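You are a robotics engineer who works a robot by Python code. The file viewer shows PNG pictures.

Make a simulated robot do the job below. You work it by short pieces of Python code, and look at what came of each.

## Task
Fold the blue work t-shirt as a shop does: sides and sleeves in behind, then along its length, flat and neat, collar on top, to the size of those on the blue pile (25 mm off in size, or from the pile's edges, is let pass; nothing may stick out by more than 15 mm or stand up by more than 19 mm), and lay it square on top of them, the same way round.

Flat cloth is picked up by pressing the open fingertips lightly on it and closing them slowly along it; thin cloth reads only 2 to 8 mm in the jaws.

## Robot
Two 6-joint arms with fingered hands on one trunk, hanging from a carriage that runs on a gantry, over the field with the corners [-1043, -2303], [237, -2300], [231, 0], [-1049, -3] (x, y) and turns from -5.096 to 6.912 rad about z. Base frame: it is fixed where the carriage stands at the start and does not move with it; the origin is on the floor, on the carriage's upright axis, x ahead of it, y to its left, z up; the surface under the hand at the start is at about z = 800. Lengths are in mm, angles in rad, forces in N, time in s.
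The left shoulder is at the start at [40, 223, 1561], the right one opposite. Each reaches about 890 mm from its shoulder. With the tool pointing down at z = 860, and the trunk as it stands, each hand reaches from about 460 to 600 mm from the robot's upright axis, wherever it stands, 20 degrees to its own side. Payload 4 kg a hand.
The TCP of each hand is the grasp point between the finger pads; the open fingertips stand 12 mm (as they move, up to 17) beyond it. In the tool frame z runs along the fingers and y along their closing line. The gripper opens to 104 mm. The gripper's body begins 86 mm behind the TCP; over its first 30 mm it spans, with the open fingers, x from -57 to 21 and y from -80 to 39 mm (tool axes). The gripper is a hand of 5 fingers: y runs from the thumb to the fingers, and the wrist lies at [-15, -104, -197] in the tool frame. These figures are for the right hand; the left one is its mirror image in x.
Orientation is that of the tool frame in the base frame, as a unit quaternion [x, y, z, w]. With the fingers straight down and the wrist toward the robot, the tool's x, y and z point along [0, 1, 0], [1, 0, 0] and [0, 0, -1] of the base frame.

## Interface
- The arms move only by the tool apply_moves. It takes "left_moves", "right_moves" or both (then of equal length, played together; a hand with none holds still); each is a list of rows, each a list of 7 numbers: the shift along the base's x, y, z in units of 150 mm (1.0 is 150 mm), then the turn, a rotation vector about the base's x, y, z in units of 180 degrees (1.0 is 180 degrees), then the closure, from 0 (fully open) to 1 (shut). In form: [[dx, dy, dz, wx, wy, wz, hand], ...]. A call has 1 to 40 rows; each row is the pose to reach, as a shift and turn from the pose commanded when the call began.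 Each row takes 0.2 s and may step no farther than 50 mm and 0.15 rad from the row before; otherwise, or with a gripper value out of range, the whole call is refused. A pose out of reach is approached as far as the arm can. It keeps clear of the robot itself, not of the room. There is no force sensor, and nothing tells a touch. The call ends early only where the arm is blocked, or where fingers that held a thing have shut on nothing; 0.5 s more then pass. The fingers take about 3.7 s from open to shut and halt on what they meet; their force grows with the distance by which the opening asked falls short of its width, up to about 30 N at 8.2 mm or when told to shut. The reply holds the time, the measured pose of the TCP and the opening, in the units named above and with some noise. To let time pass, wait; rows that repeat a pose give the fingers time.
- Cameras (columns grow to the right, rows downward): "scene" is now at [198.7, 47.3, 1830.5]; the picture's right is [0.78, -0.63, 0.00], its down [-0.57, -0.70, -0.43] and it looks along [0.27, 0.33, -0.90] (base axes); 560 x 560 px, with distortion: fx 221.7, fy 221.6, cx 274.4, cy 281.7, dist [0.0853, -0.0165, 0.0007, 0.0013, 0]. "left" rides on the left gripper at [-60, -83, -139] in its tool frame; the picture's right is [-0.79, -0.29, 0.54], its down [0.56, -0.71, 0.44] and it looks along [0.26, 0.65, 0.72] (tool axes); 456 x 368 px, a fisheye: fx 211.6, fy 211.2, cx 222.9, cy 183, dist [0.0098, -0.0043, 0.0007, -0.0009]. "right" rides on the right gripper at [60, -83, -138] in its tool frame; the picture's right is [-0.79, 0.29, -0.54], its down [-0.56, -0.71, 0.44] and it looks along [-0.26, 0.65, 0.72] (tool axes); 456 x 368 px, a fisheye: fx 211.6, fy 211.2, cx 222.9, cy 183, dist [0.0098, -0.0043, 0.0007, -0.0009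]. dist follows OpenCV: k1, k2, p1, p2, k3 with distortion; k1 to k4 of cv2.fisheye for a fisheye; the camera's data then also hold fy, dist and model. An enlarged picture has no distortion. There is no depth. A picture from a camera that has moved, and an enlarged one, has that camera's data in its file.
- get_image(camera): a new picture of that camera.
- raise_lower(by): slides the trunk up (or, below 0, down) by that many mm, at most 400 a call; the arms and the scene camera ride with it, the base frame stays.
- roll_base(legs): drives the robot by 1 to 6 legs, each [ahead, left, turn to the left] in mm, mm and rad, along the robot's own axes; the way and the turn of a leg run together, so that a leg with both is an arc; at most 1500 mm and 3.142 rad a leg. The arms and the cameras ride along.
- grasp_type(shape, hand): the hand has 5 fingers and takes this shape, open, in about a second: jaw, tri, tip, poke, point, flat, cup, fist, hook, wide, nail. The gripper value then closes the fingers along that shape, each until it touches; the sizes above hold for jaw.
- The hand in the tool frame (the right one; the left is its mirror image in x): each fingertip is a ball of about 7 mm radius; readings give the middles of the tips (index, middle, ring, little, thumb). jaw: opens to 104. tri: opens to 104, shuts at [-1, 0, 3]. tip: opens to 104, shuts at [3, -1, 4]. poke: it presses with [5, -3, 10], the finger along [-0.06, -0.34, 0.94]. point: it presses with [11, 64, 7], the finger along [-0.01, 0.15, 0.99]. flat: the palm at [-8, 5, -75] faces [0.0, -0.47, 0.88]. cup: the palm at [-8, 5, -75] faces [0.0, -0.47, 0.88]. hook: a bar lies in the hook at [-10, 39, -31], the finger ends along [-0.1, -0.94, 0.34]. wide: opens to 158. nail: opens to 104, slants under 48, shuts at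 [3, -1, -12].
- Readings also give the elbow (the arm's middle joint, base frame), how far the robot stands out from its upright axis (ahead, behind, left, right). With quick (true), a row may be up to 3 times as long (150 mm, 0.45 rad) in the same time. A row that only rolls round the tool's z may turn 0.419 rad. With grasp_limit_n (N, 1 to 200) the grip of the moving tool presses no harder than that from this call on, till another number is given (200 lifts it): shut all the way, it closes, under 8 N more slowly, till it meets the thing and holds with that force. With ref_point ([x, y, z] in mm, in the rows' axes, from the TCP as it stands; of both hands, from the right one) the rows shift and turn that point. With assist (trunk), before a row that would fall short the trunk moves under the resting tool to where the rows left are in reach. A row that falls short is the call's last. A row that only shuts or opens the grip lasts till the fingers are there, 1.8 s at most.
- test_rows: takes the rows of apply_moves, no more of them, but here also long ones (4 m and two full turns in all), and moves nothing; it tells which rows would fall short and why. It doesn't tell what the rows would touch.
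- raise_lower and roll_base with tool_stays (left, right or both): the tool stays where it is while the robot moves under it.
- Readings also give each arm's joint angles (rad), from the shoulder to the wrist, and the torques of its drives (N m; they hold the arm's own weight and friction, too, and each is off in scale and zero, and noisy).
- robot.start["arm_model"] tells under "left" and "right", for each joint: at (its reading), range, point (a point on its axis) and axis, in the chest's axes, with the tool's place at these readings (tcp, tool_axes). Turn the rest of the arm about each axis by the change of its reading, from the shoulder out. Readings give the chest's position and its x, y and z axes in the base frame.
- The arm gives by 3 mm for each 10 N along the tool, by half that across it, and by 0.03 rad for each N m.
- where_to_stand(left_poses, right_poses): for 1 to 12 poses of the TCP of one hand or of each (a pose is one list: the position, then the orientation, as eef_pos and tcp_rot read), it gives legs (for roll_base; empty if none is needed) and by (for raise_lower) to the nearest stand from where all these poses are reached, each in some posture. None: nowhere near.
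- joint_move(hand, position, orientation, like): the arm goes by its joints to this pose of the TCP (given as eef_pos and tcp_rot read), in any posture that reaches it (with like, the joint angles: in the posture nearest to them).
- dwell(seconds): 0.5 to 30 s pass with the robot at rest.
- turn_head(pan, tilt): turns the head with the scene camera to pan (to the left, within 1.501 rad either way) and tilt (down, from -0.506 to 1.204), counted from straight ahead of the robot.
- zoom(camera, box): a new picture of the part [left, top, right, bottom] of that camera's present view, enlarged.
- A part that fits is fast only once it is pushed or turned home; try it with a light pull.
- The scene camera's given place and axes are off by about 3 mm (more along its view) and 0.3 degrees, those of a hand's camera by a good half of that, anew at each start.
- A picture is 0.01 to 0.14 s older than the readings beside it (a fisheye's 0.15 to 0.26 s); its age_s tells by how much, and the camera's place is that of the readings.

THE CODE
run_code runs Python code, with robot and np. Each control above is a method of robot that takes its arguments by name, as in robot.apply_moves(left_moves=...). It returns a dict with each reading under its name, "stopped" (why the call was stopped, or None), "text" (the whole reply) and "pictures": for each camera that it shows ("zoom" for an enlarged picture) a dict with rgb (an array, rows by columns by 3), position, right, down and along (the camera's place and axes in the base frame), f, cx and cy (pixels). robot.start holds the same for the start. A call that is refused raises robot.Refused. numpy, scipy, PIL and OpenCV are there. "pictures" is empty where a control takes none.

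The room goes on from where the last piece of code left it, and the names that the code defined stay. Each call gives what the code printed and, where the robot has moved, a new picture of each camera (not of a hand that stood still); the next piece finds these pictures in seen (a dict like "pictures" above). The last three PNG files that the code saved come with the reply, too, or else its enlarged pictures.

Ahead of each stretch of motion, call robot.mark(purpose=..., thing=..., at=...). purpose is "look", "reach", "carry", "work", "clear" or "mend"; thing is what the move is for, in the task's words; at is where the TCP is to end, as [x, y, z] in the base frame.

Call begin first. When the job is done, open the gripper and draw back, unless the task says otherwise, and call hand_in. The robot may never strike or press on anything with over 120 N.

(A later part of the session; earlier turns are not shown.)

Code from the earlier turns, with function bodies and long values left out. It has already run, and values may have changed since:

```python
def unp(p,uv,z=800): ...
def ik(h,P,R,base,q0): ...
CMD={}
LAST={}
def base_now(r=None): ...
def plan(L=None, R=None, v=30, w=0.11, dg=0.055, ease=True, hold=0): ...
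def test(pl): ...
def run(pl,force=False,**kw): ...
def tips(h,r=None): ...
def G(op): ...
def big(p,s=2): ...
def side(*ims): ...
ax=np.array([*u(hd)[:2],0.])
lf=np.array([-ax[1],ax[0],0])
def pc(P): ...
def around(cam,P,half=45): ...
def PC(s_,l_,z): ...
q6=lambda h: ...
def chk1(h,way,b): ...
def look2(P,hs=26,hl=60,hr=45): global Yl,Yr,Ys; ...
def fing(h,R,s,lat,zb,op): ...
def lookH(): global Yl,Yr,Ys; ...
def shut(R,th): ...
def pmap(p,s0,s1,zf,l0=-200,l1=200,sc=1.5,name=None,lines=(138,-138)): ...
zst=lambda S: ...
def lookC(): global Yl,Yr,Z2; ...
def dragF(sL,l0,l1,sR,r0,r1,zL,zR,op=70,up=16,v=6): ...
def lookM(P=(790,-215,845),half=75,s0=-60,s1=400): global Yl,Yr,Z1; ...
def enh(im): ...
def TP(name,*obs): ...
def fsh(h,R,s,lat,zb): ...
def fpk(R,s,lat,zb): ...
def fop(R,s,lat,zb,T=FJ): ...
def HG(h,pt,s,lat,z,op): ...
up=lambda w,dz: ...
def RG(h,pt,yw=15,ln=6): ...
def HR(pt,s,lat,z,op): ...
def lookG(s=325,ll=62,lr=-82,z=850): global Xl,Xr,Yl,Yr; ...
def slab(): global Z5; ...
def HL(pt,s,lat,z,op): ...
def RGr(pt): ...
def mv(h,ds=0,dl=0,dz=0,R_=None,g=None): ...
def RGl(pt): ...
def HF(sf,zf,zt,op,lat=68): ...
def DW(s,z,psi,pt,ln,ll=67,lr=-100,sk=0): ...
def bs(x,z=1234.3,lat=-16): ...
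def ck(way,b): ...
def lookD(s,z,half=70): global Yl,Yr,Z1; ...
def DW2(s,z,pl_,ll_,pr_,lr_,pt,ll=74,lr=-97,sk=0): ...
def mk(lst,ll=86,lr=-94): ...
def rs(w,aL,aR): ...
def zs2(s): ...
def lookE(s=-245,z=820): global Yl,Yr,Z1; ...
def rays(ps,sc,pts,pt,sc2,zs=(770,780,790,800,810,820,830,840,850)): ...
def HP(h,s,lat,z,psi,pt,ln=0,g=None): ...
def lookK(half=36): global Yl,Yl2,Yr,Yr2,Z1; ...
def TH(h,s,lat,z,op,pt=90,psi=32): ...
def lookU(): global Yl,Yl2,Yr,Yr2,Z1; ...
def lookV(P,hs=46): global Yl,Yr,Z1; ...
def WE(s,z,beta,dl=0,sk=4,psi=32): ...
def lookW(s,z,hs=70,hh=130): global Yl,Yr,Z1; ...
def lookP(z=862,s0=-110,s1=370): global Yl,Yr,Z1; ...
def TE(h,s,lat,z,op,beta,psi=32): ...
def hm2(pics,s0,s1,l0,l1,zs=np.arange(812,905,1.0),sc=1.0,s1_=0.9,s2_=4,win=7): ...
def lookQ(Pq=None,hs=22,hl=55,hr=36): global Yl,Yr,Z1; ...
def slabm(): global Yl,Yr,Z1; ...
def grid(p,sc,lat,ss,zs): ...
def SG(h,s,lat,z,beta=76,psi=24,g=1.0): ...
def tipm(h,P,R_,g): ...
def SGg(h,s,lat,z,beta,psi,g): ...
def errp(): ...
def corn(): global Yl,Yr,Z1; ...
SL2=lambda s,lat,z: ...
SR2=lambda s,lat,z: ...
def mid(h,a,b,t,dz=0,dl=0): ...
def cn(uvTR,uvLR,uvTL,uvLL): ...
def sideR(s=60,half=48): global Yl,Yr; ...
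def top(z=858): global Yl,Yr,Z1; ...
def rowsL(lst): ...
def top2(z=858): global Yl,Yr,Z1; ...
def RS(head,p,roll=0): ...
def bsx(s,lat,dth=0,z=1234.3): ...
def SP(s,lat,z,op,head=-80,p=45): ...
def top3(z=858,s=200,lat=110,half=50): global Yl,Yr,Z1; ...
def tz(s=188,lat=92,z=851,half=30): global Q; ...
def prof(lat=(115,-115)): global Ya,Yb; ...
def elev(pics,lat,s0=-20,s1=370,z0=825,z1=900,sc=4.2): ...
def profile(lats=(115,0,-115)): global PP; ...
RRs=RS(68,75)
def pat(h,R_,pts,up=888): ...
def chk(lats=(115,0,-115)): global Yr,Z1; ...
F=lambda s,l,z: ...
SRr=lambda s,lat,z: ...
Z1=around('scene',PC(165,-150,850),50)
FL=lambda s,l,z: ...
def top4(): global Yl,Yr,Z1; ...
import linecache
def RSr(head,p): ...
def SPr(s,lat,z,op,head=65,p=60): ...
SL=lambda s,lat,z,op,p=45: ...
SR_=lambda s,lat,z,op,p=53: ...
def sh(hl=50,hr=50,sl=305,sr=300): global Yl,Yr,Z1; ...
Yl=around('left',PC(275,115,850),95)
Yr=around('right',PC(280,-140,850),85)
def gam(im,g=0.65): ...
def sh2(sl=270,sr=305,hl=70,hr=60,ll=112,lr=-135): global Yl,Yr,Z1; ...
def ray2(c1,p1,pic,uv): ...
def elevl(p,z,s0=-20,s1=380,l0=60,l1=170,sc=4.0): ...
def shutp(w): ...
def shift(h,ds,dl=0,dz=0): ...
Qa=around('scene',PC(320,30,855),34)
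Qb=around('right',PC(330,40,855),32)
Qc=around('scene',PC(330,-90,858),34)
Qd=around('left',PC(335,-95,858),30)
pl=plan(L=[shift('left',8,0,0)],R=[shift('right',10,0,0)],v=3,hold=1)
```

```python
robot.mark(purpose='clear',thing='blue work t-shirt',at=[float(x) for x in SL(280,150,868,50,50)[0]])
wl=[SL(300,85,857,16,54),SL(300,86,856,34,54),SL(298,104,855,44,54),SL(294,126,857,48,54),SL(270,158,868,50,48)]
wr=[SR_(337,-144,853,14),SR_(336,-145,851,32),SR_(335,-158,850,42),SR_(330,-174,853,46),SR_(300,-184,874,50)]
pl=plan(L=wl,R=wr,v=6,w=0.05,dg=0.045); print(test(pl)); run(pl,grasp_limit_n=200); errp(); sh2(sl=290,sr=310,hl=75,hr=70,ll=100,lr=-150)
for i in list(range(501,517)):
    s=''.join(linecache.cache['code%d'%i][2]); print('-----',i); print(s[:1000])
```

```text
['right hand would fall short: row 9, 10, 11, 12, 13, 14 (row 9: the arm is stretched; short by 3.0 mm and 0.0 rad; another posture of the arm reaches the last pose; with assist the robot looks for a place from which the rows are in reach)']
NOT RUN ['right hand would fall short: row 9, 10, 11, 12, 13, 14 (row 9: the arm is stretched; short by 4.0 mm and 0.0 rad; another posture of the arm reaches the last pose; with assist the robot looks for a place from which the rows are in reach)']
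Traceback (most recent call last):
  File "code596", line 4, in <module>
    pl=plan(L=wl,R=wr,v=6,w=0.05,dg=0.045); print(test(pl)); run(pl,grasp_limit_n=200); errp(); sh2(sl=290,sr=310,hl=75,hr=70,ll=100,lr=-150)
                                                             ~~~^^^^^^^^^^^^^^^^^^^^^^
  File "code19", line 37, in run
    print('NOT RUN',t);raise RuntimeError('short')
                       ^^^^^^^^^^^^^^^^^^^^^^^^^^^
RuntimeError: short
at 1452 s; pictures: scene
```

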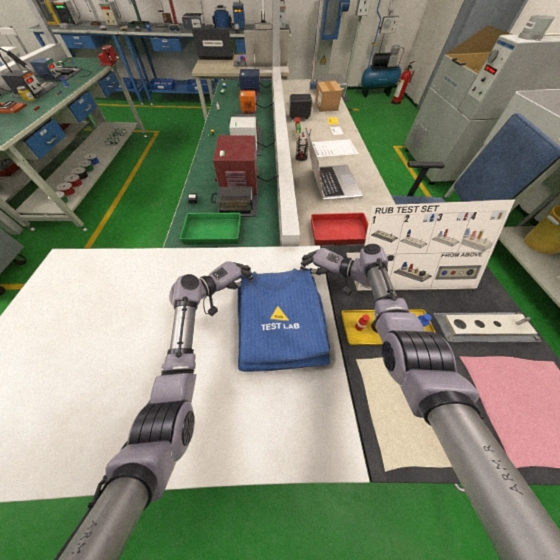

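```python
wr=[SPr(337,-144,853,14,53,53),SPr(336,-145,851,32,49,53),SPr(335,-158,850,42,46,54),SPr(329,-174,853,46,45,55),SPr(298,-184,876,50,48,56)]
pl=plan(L=wl,R=wr,v=6,w=0.05,dg=0.045); print(test(pl))
for w_ in wr: print(np.round(pc(w_[0]+w_[1]@np.array([-15,-104,-197.]))),np.round(pc(w_[0]+w_[1]@np.array([60,-83,-138.]))))
run(pl,grasp_limit_n=200); errp(); sh2(sl=290,sr=310,hl=75,hr=70,ll=100,lr=-150)
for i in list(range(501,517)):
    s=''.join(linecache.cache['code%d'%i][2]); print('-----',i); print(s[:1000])
```

```text
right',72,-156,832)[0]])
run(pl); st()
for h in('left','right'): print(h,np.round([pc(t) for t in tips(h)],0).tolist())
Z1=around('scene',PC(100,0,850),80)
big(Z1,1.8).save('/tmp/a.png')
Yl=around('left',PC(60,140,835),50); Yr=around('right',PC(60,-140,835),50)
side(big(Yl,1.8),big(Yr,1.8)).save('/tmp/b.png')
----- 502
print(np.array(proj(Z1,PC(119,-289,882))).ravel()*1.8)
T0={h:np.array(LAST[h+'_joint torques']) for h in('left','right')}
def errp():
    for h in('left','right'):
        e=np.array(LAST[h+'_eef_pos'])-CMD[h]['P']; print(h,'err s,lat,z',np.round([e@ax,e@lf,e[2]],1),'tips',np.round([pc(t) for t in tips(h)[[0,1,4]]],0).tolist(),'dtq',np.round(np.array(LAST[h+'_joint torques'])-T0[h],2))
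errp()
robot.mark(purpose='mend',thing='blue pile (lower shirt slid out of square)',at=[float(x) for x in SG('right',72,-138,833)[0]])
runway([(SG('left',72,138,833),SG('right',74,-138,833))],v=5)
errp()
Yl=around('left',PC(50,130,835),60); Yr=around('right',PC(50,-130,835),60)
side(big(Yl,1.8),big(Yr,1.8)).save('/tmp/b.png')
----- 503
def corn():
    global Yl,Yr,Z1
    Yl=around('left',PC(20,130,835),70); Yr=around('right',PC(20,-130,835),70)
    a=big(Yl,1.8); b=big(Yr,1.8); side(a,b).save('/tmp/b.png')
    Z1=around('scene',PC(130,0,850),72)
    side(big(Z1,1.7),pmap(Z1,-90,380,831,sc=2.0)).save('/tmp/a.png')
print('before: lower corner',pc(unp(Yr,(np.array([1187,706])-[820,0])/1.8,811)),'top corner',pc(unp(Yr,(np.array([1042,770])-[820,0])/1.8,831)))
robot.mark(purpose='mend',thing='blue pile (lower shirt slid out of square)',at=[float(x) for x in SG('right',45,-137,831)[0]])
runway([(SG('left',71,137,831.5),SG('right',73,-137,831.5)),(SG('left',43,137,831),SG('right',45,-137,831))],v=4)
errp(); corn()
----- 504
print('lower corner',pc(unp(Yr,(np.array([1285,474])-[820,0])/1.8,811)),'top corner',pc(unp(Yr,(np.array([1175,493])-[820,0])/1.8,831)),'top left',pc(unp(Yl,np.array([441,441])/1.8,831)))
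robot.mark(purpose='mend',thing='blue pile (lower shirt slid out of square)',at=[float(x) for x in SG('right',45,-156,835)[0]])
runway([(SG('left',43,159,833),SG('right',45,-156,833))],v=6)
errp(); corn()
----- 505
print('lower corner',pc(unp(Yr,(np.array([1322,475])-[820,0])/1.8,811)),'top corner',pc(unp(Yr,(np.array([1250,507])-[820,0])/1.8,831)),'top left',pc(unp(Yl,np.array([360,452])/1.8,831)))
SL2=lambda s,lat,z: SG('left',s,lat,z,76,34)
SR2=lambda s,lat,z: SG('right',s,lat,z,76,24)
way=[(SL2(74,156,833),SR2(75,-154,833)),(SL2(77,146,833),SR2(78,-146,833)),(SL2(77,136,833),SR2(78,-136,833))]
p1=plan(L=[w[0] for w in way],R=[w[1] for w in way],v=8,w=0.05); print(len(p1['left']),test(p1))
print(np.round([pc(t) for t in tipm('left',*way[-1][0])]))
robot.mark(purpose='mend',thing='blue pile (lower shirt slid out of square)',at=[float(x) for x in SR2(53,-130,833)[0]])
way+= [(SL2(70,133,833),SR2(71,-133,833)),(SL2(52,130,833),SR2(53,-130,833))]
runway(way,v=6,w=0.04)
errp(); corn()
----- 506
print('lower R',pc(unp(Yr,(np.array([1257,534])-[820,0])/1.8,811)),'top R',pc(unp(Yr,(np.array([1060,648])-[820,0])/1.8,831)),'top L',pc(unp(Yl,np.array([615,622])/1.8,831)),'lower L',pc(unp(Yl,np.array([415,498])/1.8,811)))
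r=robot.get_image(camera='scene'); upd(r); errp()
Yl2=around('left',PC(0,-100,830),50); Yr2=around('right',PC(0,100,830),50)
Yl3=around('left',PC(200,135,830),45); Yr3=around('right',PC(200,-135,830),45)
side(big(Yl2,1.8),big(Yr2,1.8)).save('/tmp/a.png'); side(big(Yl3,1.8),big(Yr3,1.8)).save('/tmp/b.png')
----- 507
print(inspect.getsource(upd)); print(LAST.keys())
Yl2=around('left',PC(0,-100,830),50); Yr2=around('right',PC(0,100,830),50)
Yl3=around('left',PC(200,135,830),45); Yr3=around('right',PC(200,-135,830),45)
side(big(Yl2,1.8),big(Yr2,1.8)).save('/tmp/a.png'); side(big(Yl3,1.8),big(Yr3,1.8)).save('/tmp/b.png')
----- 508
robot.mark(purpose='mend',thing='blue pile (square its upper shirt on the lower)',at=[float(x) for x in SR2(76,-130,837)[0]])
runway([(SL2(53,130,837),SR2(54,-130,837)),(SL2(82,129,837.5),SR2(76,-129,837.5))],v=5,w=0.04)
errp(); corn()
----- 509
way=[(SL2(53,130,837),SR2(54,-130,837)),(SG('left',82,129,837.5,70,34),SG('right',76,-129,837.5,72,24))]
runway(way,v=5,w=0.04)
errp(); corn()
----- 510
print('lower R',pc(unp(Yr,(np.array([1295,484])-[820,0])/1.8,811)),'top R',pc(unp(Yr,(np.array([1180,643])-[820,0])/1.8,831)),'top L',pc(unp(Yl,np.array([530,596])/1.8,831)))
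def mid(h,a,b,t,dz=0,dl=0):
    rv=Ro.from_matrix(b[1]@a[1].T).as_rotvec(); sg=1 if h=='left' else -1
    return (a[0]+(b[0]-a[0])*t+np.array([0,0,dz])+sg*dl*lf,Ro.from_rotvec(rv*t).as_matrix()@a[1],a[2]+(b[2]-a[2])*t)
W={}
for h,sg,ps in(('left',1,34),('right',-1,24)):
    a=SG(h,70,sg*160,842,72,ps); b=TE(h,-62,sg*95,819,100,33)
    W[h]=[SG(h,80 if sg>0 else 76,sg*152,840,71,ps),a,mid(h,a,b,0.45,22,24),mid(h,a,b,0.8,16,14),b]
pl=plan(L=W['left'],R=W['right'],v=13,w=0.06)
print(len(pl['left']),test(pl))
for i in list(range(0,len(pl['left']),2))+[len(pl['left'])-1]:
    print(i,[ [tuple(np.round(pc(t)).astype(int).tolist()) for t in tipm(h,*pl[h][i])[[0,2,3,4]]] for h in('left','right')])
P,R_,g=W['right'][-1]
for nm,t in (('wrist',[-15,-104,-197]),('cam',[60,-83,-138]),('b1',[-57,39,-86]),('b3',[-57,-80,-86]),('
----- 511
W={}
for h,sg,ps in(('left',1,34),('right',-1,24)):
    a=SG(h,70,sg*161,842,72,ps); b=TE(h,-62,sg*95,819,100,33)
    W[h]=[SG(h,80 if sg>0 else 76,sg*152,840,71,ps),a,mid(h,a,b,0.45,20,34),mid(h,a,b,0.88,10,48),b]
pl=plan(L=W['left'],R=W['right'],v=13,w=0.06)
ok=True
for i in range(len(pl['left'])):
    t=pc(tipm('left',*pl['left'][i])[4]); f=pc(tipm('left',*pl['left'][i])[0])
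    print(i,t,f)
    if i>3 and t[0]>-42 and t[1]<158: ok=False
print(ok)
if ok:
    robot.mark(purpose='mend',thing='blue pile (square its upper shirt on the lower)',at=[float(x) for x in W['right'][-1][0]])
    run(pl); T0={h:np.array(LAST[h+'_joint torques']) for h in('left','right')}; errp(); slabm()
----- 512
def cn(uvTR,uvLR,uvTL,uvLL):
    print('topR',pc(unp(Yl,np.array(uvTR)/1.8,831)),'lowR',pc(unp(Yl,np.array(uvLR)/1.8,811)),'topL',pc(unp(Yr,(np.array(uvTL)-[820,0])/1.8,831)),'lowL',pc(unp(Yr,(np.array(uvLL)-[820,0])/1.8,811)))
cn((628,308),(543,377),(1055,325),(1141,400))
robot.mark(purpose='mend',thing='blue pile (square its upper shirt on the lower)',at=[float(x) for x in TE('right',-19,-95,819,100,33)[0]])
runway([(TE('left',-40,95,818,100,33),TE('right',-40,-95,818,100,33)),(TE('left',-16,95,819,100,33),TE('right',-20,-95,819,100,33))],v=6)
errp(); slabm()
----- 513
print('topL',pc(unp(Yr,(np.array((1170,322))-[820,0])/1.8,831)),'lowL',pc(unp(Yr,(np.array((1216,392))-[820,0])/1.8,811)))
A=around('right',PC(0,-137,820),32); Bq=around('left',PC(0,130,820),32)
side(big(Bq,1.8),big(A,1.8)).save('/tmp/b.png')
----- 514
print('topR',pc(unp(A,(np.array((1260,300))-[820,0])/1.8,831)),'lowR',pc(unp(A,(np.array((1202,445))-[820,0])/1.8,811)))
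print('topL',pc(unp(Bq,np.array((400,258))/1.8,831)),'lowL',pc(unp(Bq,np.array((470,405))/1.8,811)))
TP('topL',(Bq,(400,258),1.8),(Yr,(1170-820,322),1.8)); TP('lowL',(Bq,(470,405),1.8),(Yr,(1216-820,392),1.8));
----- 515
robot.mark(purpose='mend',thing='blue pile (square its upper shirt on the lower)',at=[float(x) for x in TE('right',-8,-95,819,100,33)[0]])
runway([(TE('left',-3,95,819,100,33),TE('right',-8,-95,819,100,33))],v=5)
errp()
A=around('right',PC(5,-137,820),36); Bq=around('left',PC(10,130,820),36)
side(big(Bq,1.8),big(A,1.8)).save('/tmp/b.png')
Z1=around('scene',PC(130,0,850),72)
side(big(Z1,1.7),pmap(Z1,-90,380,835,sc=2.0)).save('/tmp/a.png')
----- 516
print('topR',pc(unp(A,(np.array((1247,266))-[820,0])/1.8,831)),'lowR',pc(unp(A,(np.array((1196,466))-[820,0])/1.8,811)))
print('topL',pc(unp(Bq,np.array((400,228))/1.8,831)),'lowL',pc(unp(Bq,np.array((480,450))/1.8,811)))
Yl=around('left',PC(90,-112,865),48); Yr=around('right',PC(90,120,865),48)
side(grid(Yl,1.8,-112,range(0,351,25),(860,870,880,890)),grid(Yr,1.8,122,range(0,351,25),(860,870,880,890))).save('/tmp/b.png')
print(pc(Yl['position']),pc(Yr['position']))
at 1457 s; pictures: scene, right, left, a.png, b.png
```

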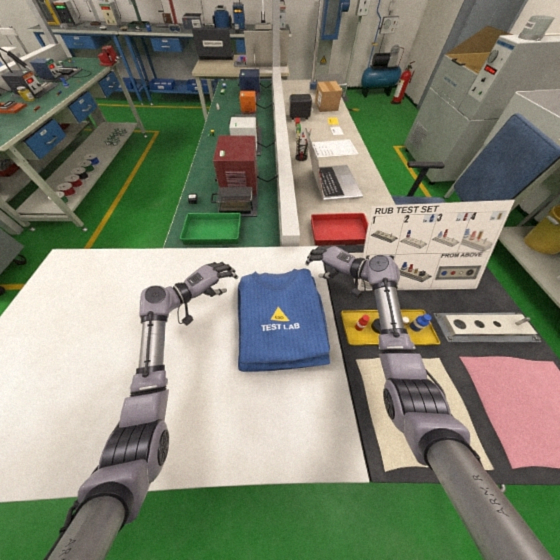

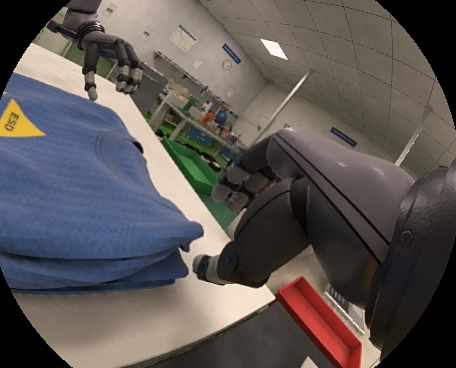

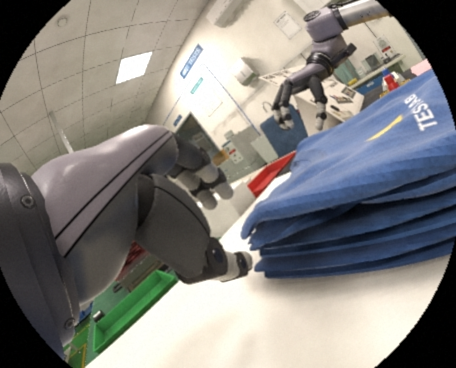

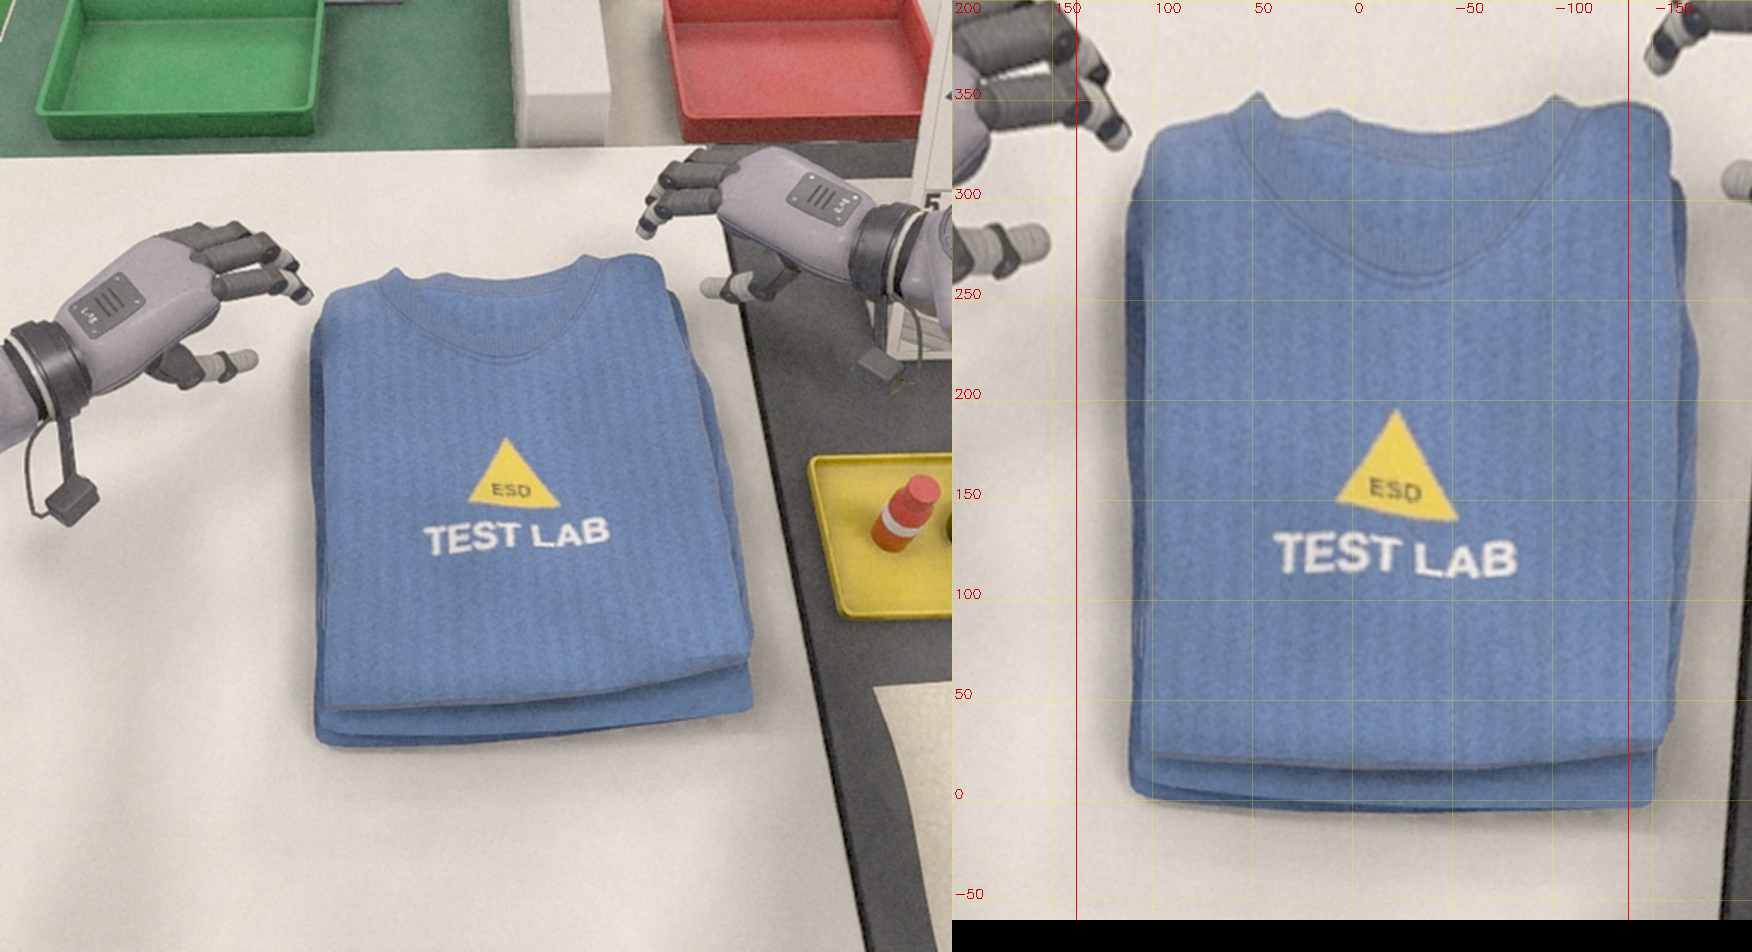

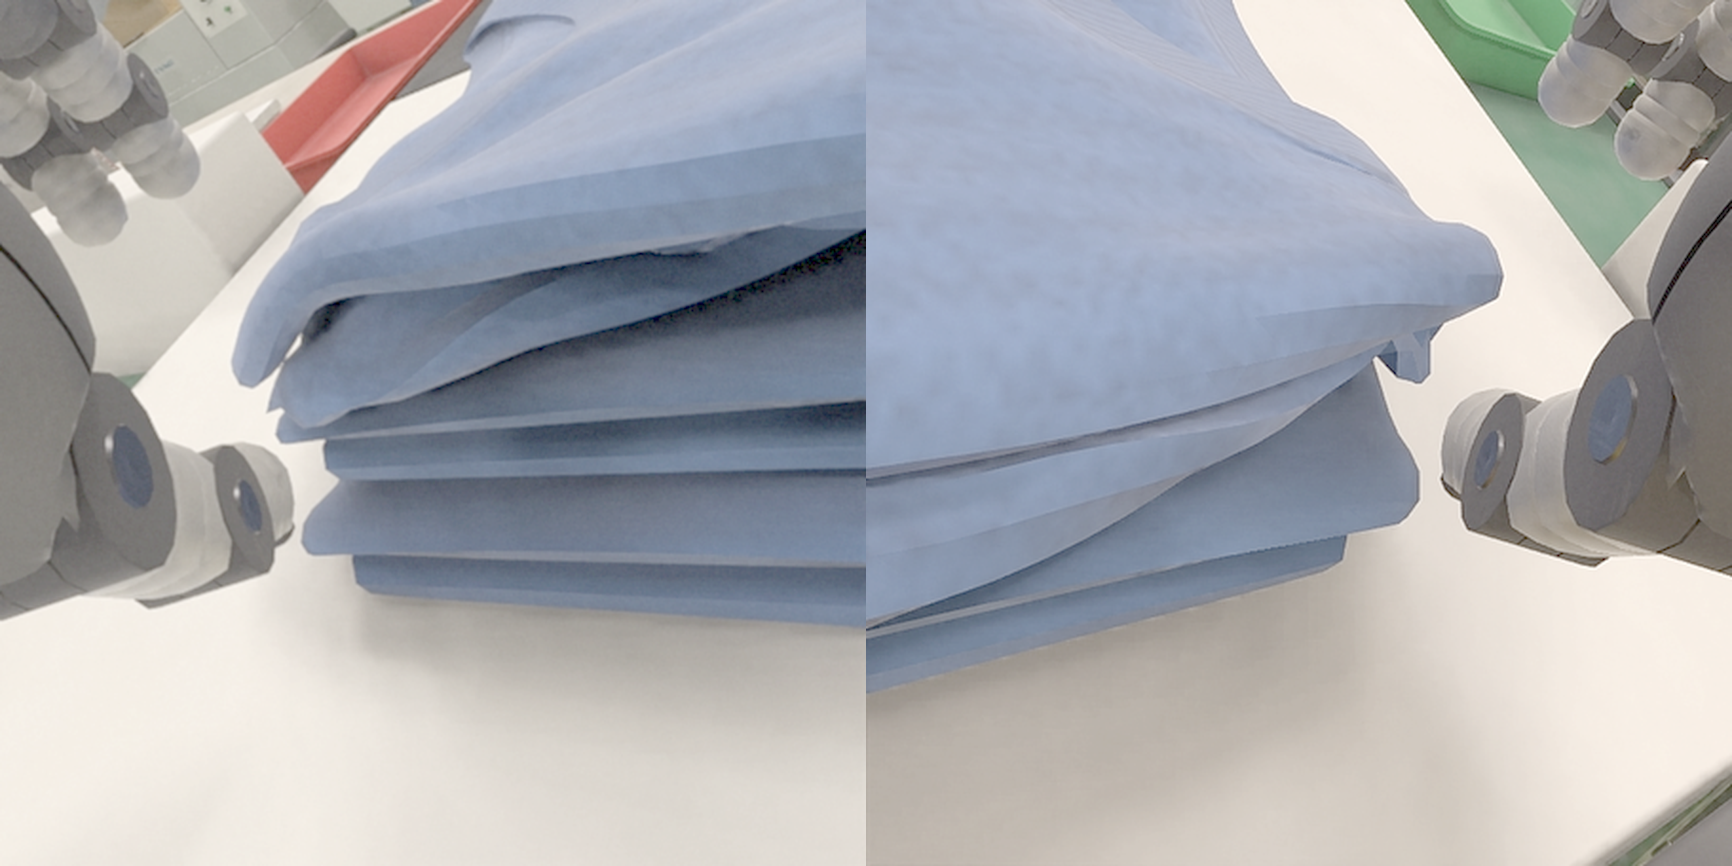

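```python
Pm=np.array([ax,lf,[0,0,1.]])
def axes(R_): return np.round((Pm@R_).T,2).tolist()
print('SG 72,23',axes(SG('right',0,0,0,72,23)[1])); print('RRs',axes(RRs)); print('SG 76,24',axes(SG('right',0,0,0,76,24)[1]))
P,R_,g=SG('right',180,-175,822,72,23)
print(np.round([pc(t) for t in tipm('right',P,R_,g)]))
for nm,t_ in (('wrist',[-15,-104,-197]),('cam',[60,-83,-138])): print(nm,np.round(pc(P+R_@np.array(t_,float))))
# slab edges from the hand cameras
for nm,u,z in(('up top',(300,442),835),('up top',(866,400),835),('up low',(330,478),825),('up low',(866,470),825),('lo top',(310,555),814),('lo top',(866,568),814),('lo low',(365,594),803),('lo low',(866,625),803)):
    print('L',nm,np.round(pc(unp(Yl,np.array(u)/1.9,z)),0))
for nm,u,z in(('up top',(1405,522),835),('up top',(900,632),835),('up low',(1340,560),825),('up low',(870,692),825)):
    print('R',nm,np.round(pc(unp(Yr,(np.array(u)-[866,0])/1.9,z)),0))
Qr=around('left',CMD['right']['P']+np.array([0,0,10]),45); big(Qr,2).save('/tmp/c.png')
```

```text
SG 72,23 [[-0.12, 0.92, 0.37], [0.98, 0.04, 0.22], [0.18, 0.39, -0.9]]
RRs [[-0.93, 0.37, 0.0], [0.36, 0.9, 0.26], [0.1, 0.24, -0.97]]
SG 76,24 [[-0.1, 0.91, 0.39], [0.99, 0.04, 0.15], [0.12, 0.4, -0.91]]
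[[ 180. -175.  822.]
 [ 182. -190.  816.]
 [ 184. -206.  814.]
 [ 185. -228.  818.]
 [ 166. -182.  817.]]
wrist [  37. -277.  972.]
cam [  60. -184.  951.]
L up top [322. 105. 835.]
L up top [203. 108. 835.]
L up low [319. 106. 825.]
L up low [208. 110. 825.]
L lo top [327. 118. 814.]
L lo top [212. 118. 814.]
L lo low [317. 119. 803.]
L lo low [217. 118. 803.]
R up top [ 317. -174.  835.]
R up top [ 236. -169.  835.]
R up low [ 309. -172.  825.]
R up low [ 236. -170.  825.]
at 1457 s; pictures: c.png
```

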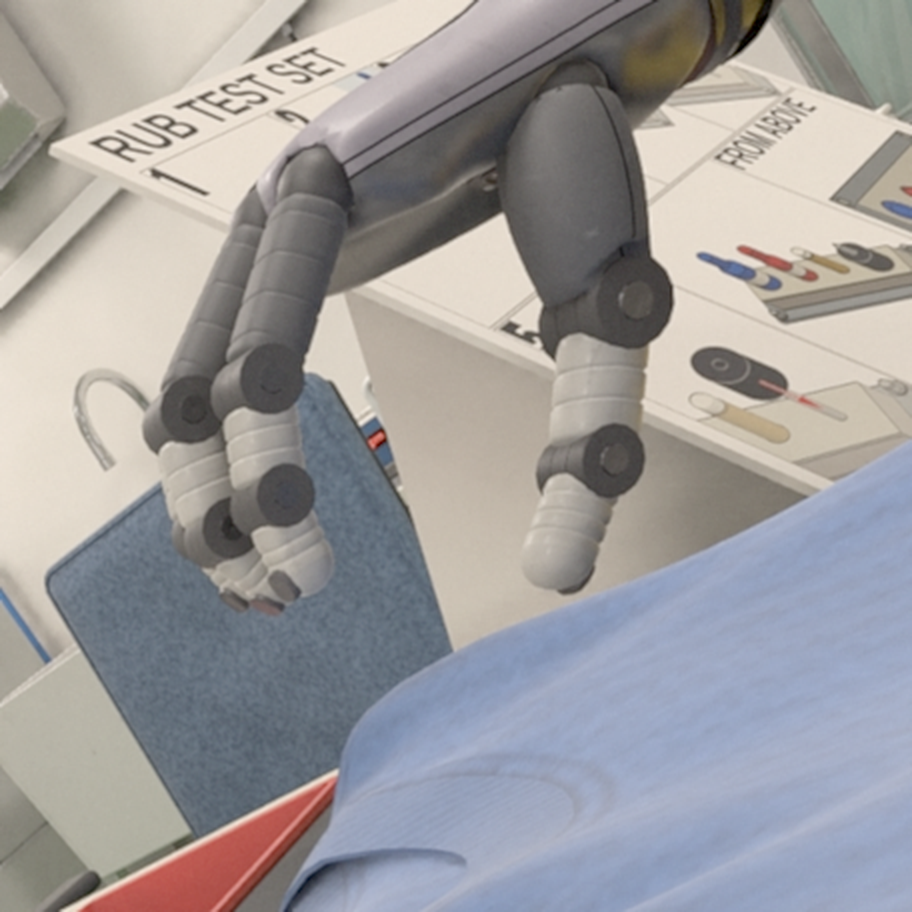

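```python
wr=[SPr(262,-194,862,80,60,57),SPr(200,-190,838,104,73,58),SPr(180,-183,821,104,76,58)]
wl=[SP(258,160,856,80,-62,54),SP(238,150,834,104,-72,58),SP(232,144,819,104,-75,58)]
pl=plan(L=wl,R=wr,v=10,w=0.06,dg=0.05); print(test(pl),len(pl['left']))
bot=PC(119,-289,882)
pts_={'wrist':([-15,-104,-197],55),'flange':([-15,-75,-140],42),'cam':([60,-83,-138],28),'palm':([-35,-45,-90],30),'thbase':([0,-55,-75],24)}
b=(*base_now(),1234.3); q=q6('right')
for w_ in pl['right'][::2]+[pl['right'][-1]]:
    q,e,pts=ik('right',w_[0],w_[1],b,q)
    d={k:int(np.linalg.norm(w_[0]+w_[1]@np.array(v[0],float)-bot)-v[1]) for k,v in pts_.items()}
    fa=min(np.linalg.norm(pts[3]+(pts[4]-pts[3])*t-bot) for t in np.linspace(0,1,20))-48
    print(round(e),d,'forearm',int(fa),'wrist',np.round(pc(pts[4])),'tips',np.round([pc(t) for t in tipm('right',*w_)[[0,3,4]]]).tolist())
print(np.round([pc(t) for t in tipm('left',*pl['left'][-1])]))
# the other bottles
A=around('scene',PC(120,-350,850),45); B=around('left',PC(120,-350,860),26)
side(big(A,1.6),big(B,1.95)).save('/tmp/a.png')
```

```text
['every row is in reach'] 17
0 {'wrist': 91, 'flange': 102, 'cam': 84, 'palm': 148, 'thbase': 131} forearm 70 wrist [ 195. -323. 1002.] tips [[326.0, -137.0, 912.0], [363.0, -184.0, 927.0], [296.0, -185.0, 876.0]]
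0 {'wrist': 93, 'flange': 101, 'cam': 78, 'palm': 145, 'thbase': 126} forearm 72 wrist [ 198. -329. 1002.] tips [[317.0, -132.0, 913.0], [358.0, -177.0, 929.0], [285.0, -189.0, 872.0]]
0 {'wrist': 94, 'flange': 97, 'cam': 71, 'palm': 140, 'thbase': 119} forearm 72 wrist [ 198. -334. 1001.] tips [[304.0, -125.0, 914.0], [349.0, -169.0, 929.0], [272.0, -192.0, 866.0]]
0 {'wrist': 92, 'flange': 91, 'cam': 62, 'palm': 131, 'thbase': 108} forearm 72 wrist [ 196. -338.  998.] tips [[286.0, -118.0, 913.0], [336.0, -159.0, 928.0], [256.0, -195.0, 860.0]]
0 {'wrist': 87, 'flange': 81, 'cam': 55, 'palm': 119, 'thbase': 97} forearm 69 wrist [ 190. -338.  996.] tips [[265.0, -109.0, 911.0], [319.0, -147.0, 927.0], [238.0, -196.0, 854.0]]
0 {'wrist': 80, 'flange': 71, 'cam': 48, 'palm': 108, 'thbase': 86} forearm 65 wrist [ 183. -336.  992.] tips [[245.0, -100.0, 908.0], [301.0, -136.0, 924.0], [220.0, -194.0, 848.0]]
0 {'wrist': 70, 'flange': 60, 'cam': 42, 'palm': 97, 'thbase': 76} forearm 59 wrist [ 175. -333.  986.] tips [[224.0, -93.0, 902.0], [283.0, -126.0, 919.0], [204.0, -192.0, 841.0]]
0 {'wrist': 58, 'flange': 46, 'cam': 35, 'palm': 86, 'thbase': 67} forearm 50 wrist [ 166. -329.  977.] tips [[206.0, -87.0, 893.0], [266.0, -118.0, 909.0], [190.0, -187.0, 831.0]]
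0 {'wrist': 46, 'flange': 35, 'cam': 30, 'palm': 79, 'thbase': 63} forearm 41 wrist [ 160. -326.  967.] tips [[194.0, -83.0, 884.0], [254.0, -112.0, 900.0], [180.0, -184.0, 822.0]]
0 {'wrist': 46, 'flange': 35, 'cam': 30, 'palm': 79, 'thbase': 63} forearm 41 wrist [ 160. -326.  967.] tips [[194.0, -83.0, 884.0], [254.0, -112.0, 900.0], [180.0, -184.0, 822.0]]
[[247.  44. 882.]
 [268.  49. 881.]
 [288.  56. 885.]
 [308.  75. 898.]
 [232. 144. 820.]]
at 1457 s; pictures: scene, a.png
```

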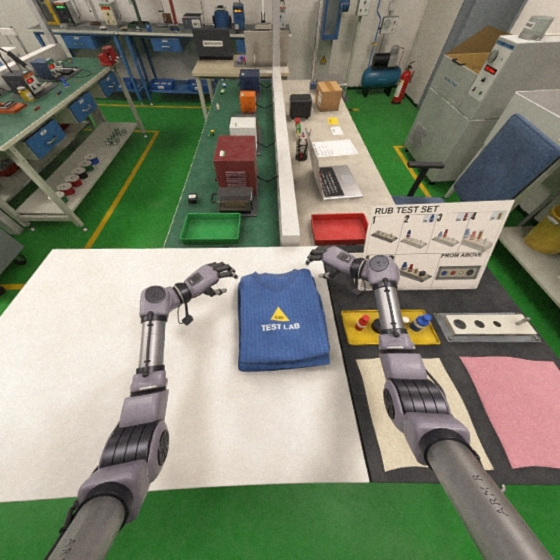

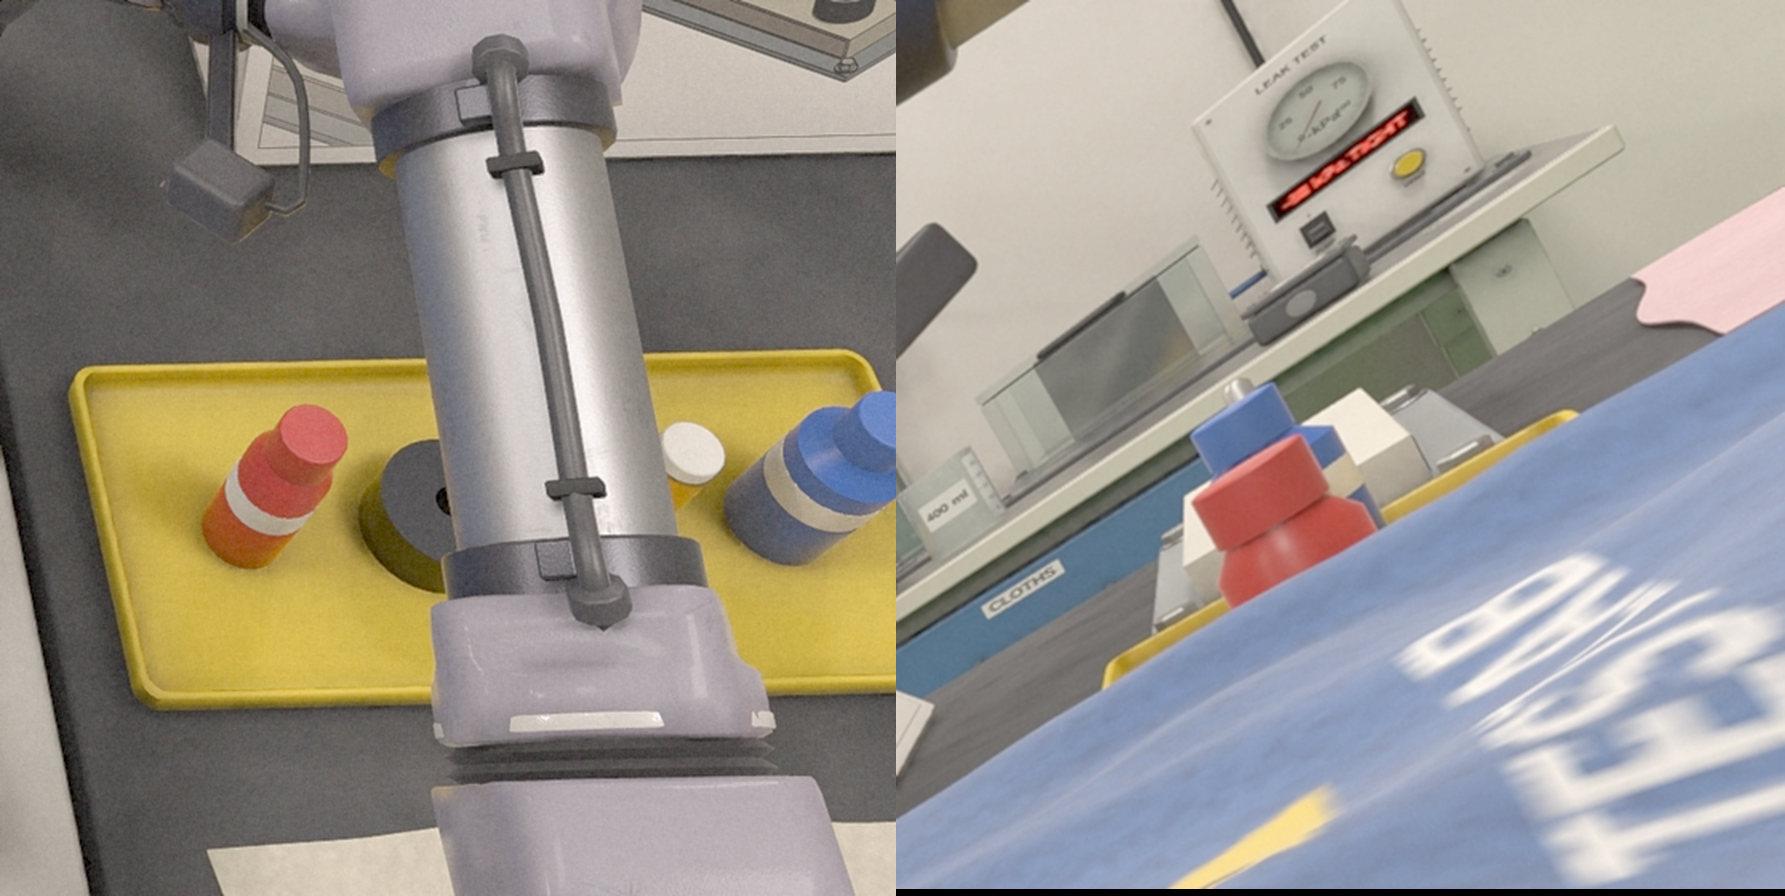

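```python
robot.mark(purpose='mend',thing='blue pile (push it back to its place)',at=[float(x) for x in SPr(180,-152,821,104,76,58)[0]])
run(pl); T0={h:np.array(LAST[h+'_joint torques']) for h in('left','right')}; errp()
def sh3():
    global Z1,Yl,Yr
    Z1=around('scene',PC(165,0,850),100)
    side(big(Z1,1.7),pmap(Z1,-60,400,835,sc=2.0)).save('/tmp/a.png')
    Yl=around('left',PC(250,125,825),70); Yr=around('right',PC(205,-160,828),70)
    gam(side(big(Yl,1.9),big(Yr,1.9))).save('/tmp/b.png')
sh3()
```

```text
left err s,lat,z [ 0.  -0.2  0.1] tips [[247.0, 45.0, 882.0], [268.0, 49.0, 882.0], [232.0, 145.0, 820.0]] dtq [0. 0. 0. 0. 0. 0. 0.]
right err s,lat,z [-1.3  0.1 -0.3] tips [[192.0, -83.0, 883.0], [213.0, -87.0, 883.0], [179.0, -183.0, 821.0]] dtq [0. 0. 0. 0. 0. 0. 0.]
at 1461 s; pictures: scene, right, left, a.png, b.png
```

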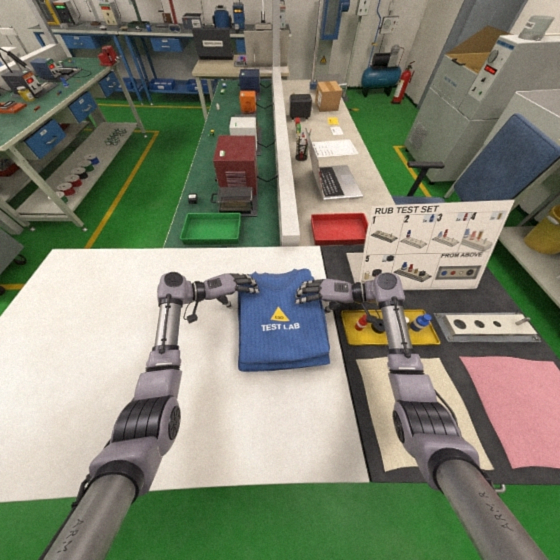

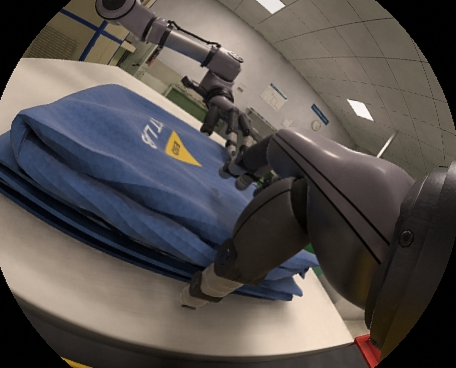

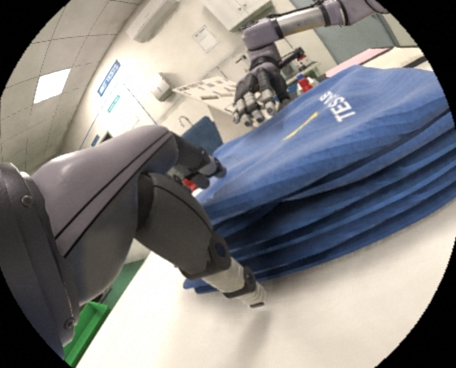

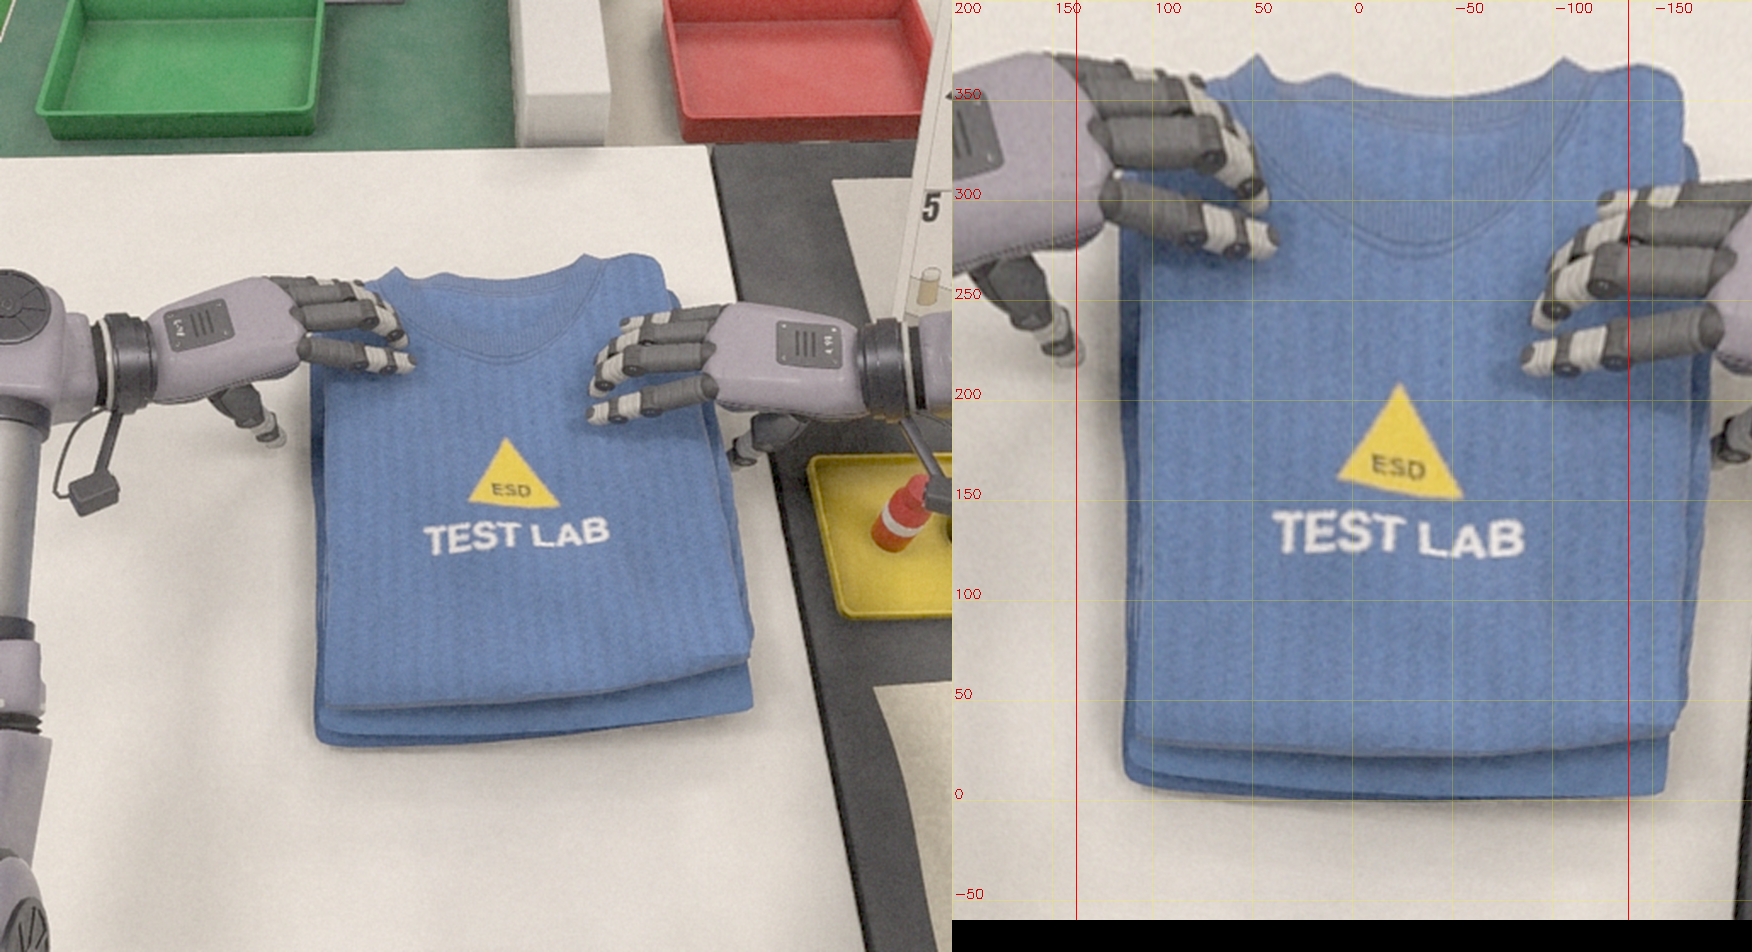

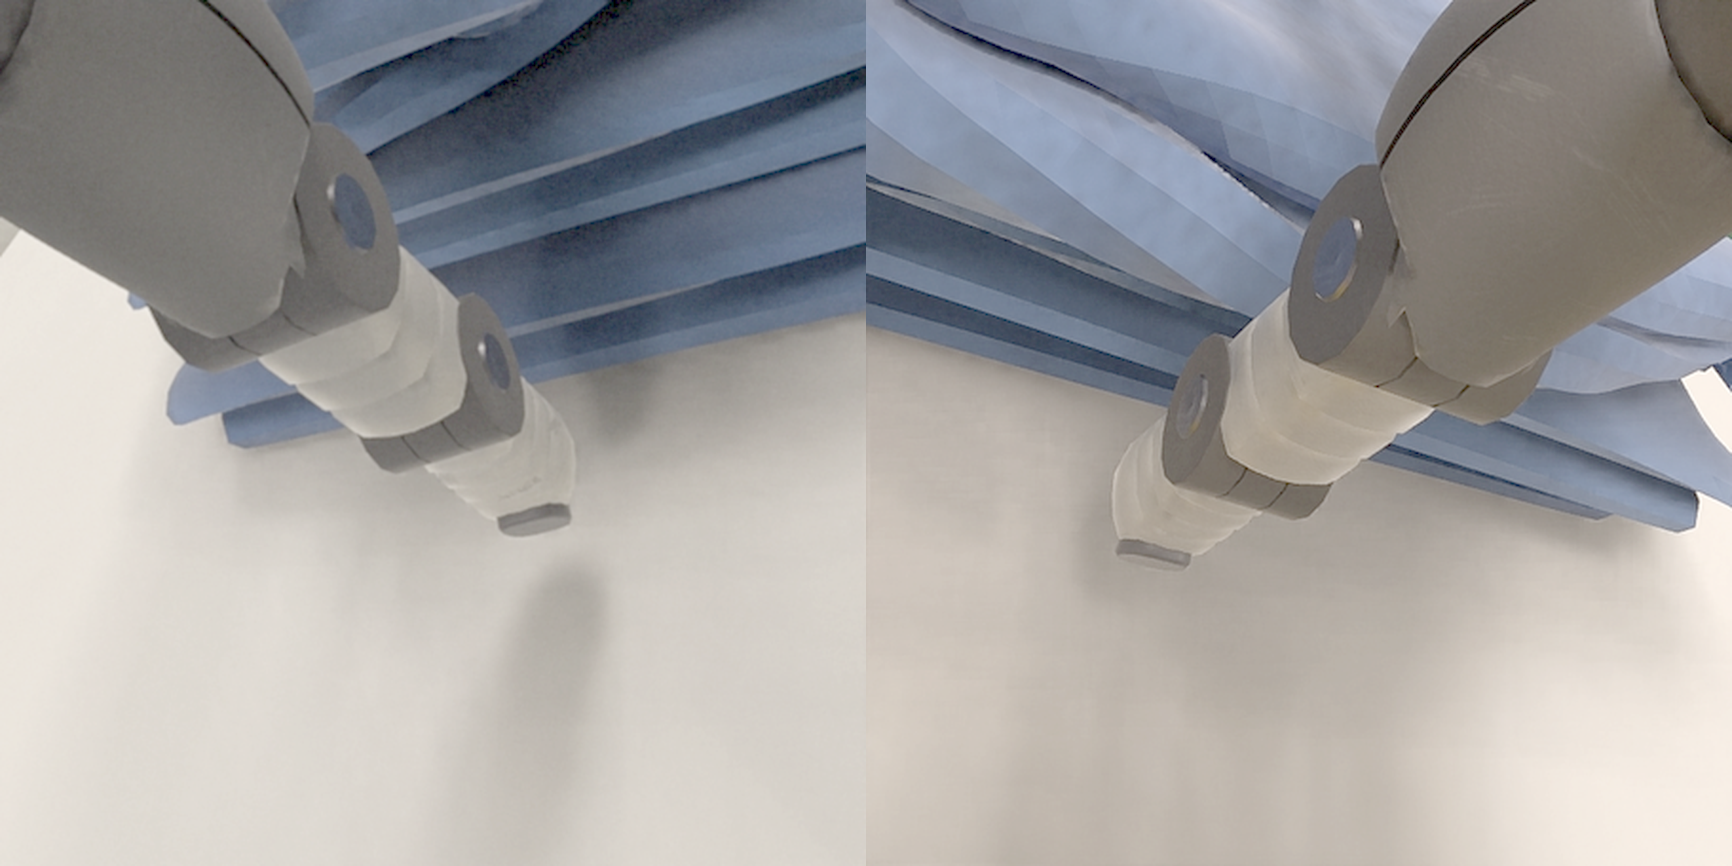

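```python
RP=lambda s,lat,z=821: SPr(s,lat,z,104,76,58)
LP=lambda s,lat,z=819: SP(s,lat,z,104,-75,58)
run(plan(L=[LP(232,139)],R=[RP(178,-160)],v=3.5,hold=1)); errp(); sh3()
```

```text
left err s,lat,z [ 0.6 -0.5  0.2] tips [[248.0, 40.0, 882.0], [269.0, 43.0, 882.0], [232.0, 140.0, 820.0]] dtq [ 0.05  0.31  0.03 -0.17  0.05 -0.05 -0.02]
right err s,lat,z [-1.2 -0.6 -0.3] tips [[190.0, -61.0, 883.0], [211.0, -64.0, 882.0], [176.0, -160.0, 822.0]] dtq [-0.07 -0.61 -0.66  0.02  0.56  0.17  0.03]
at 1463 s; pictures: scene, right, left, a.png, b.png
```

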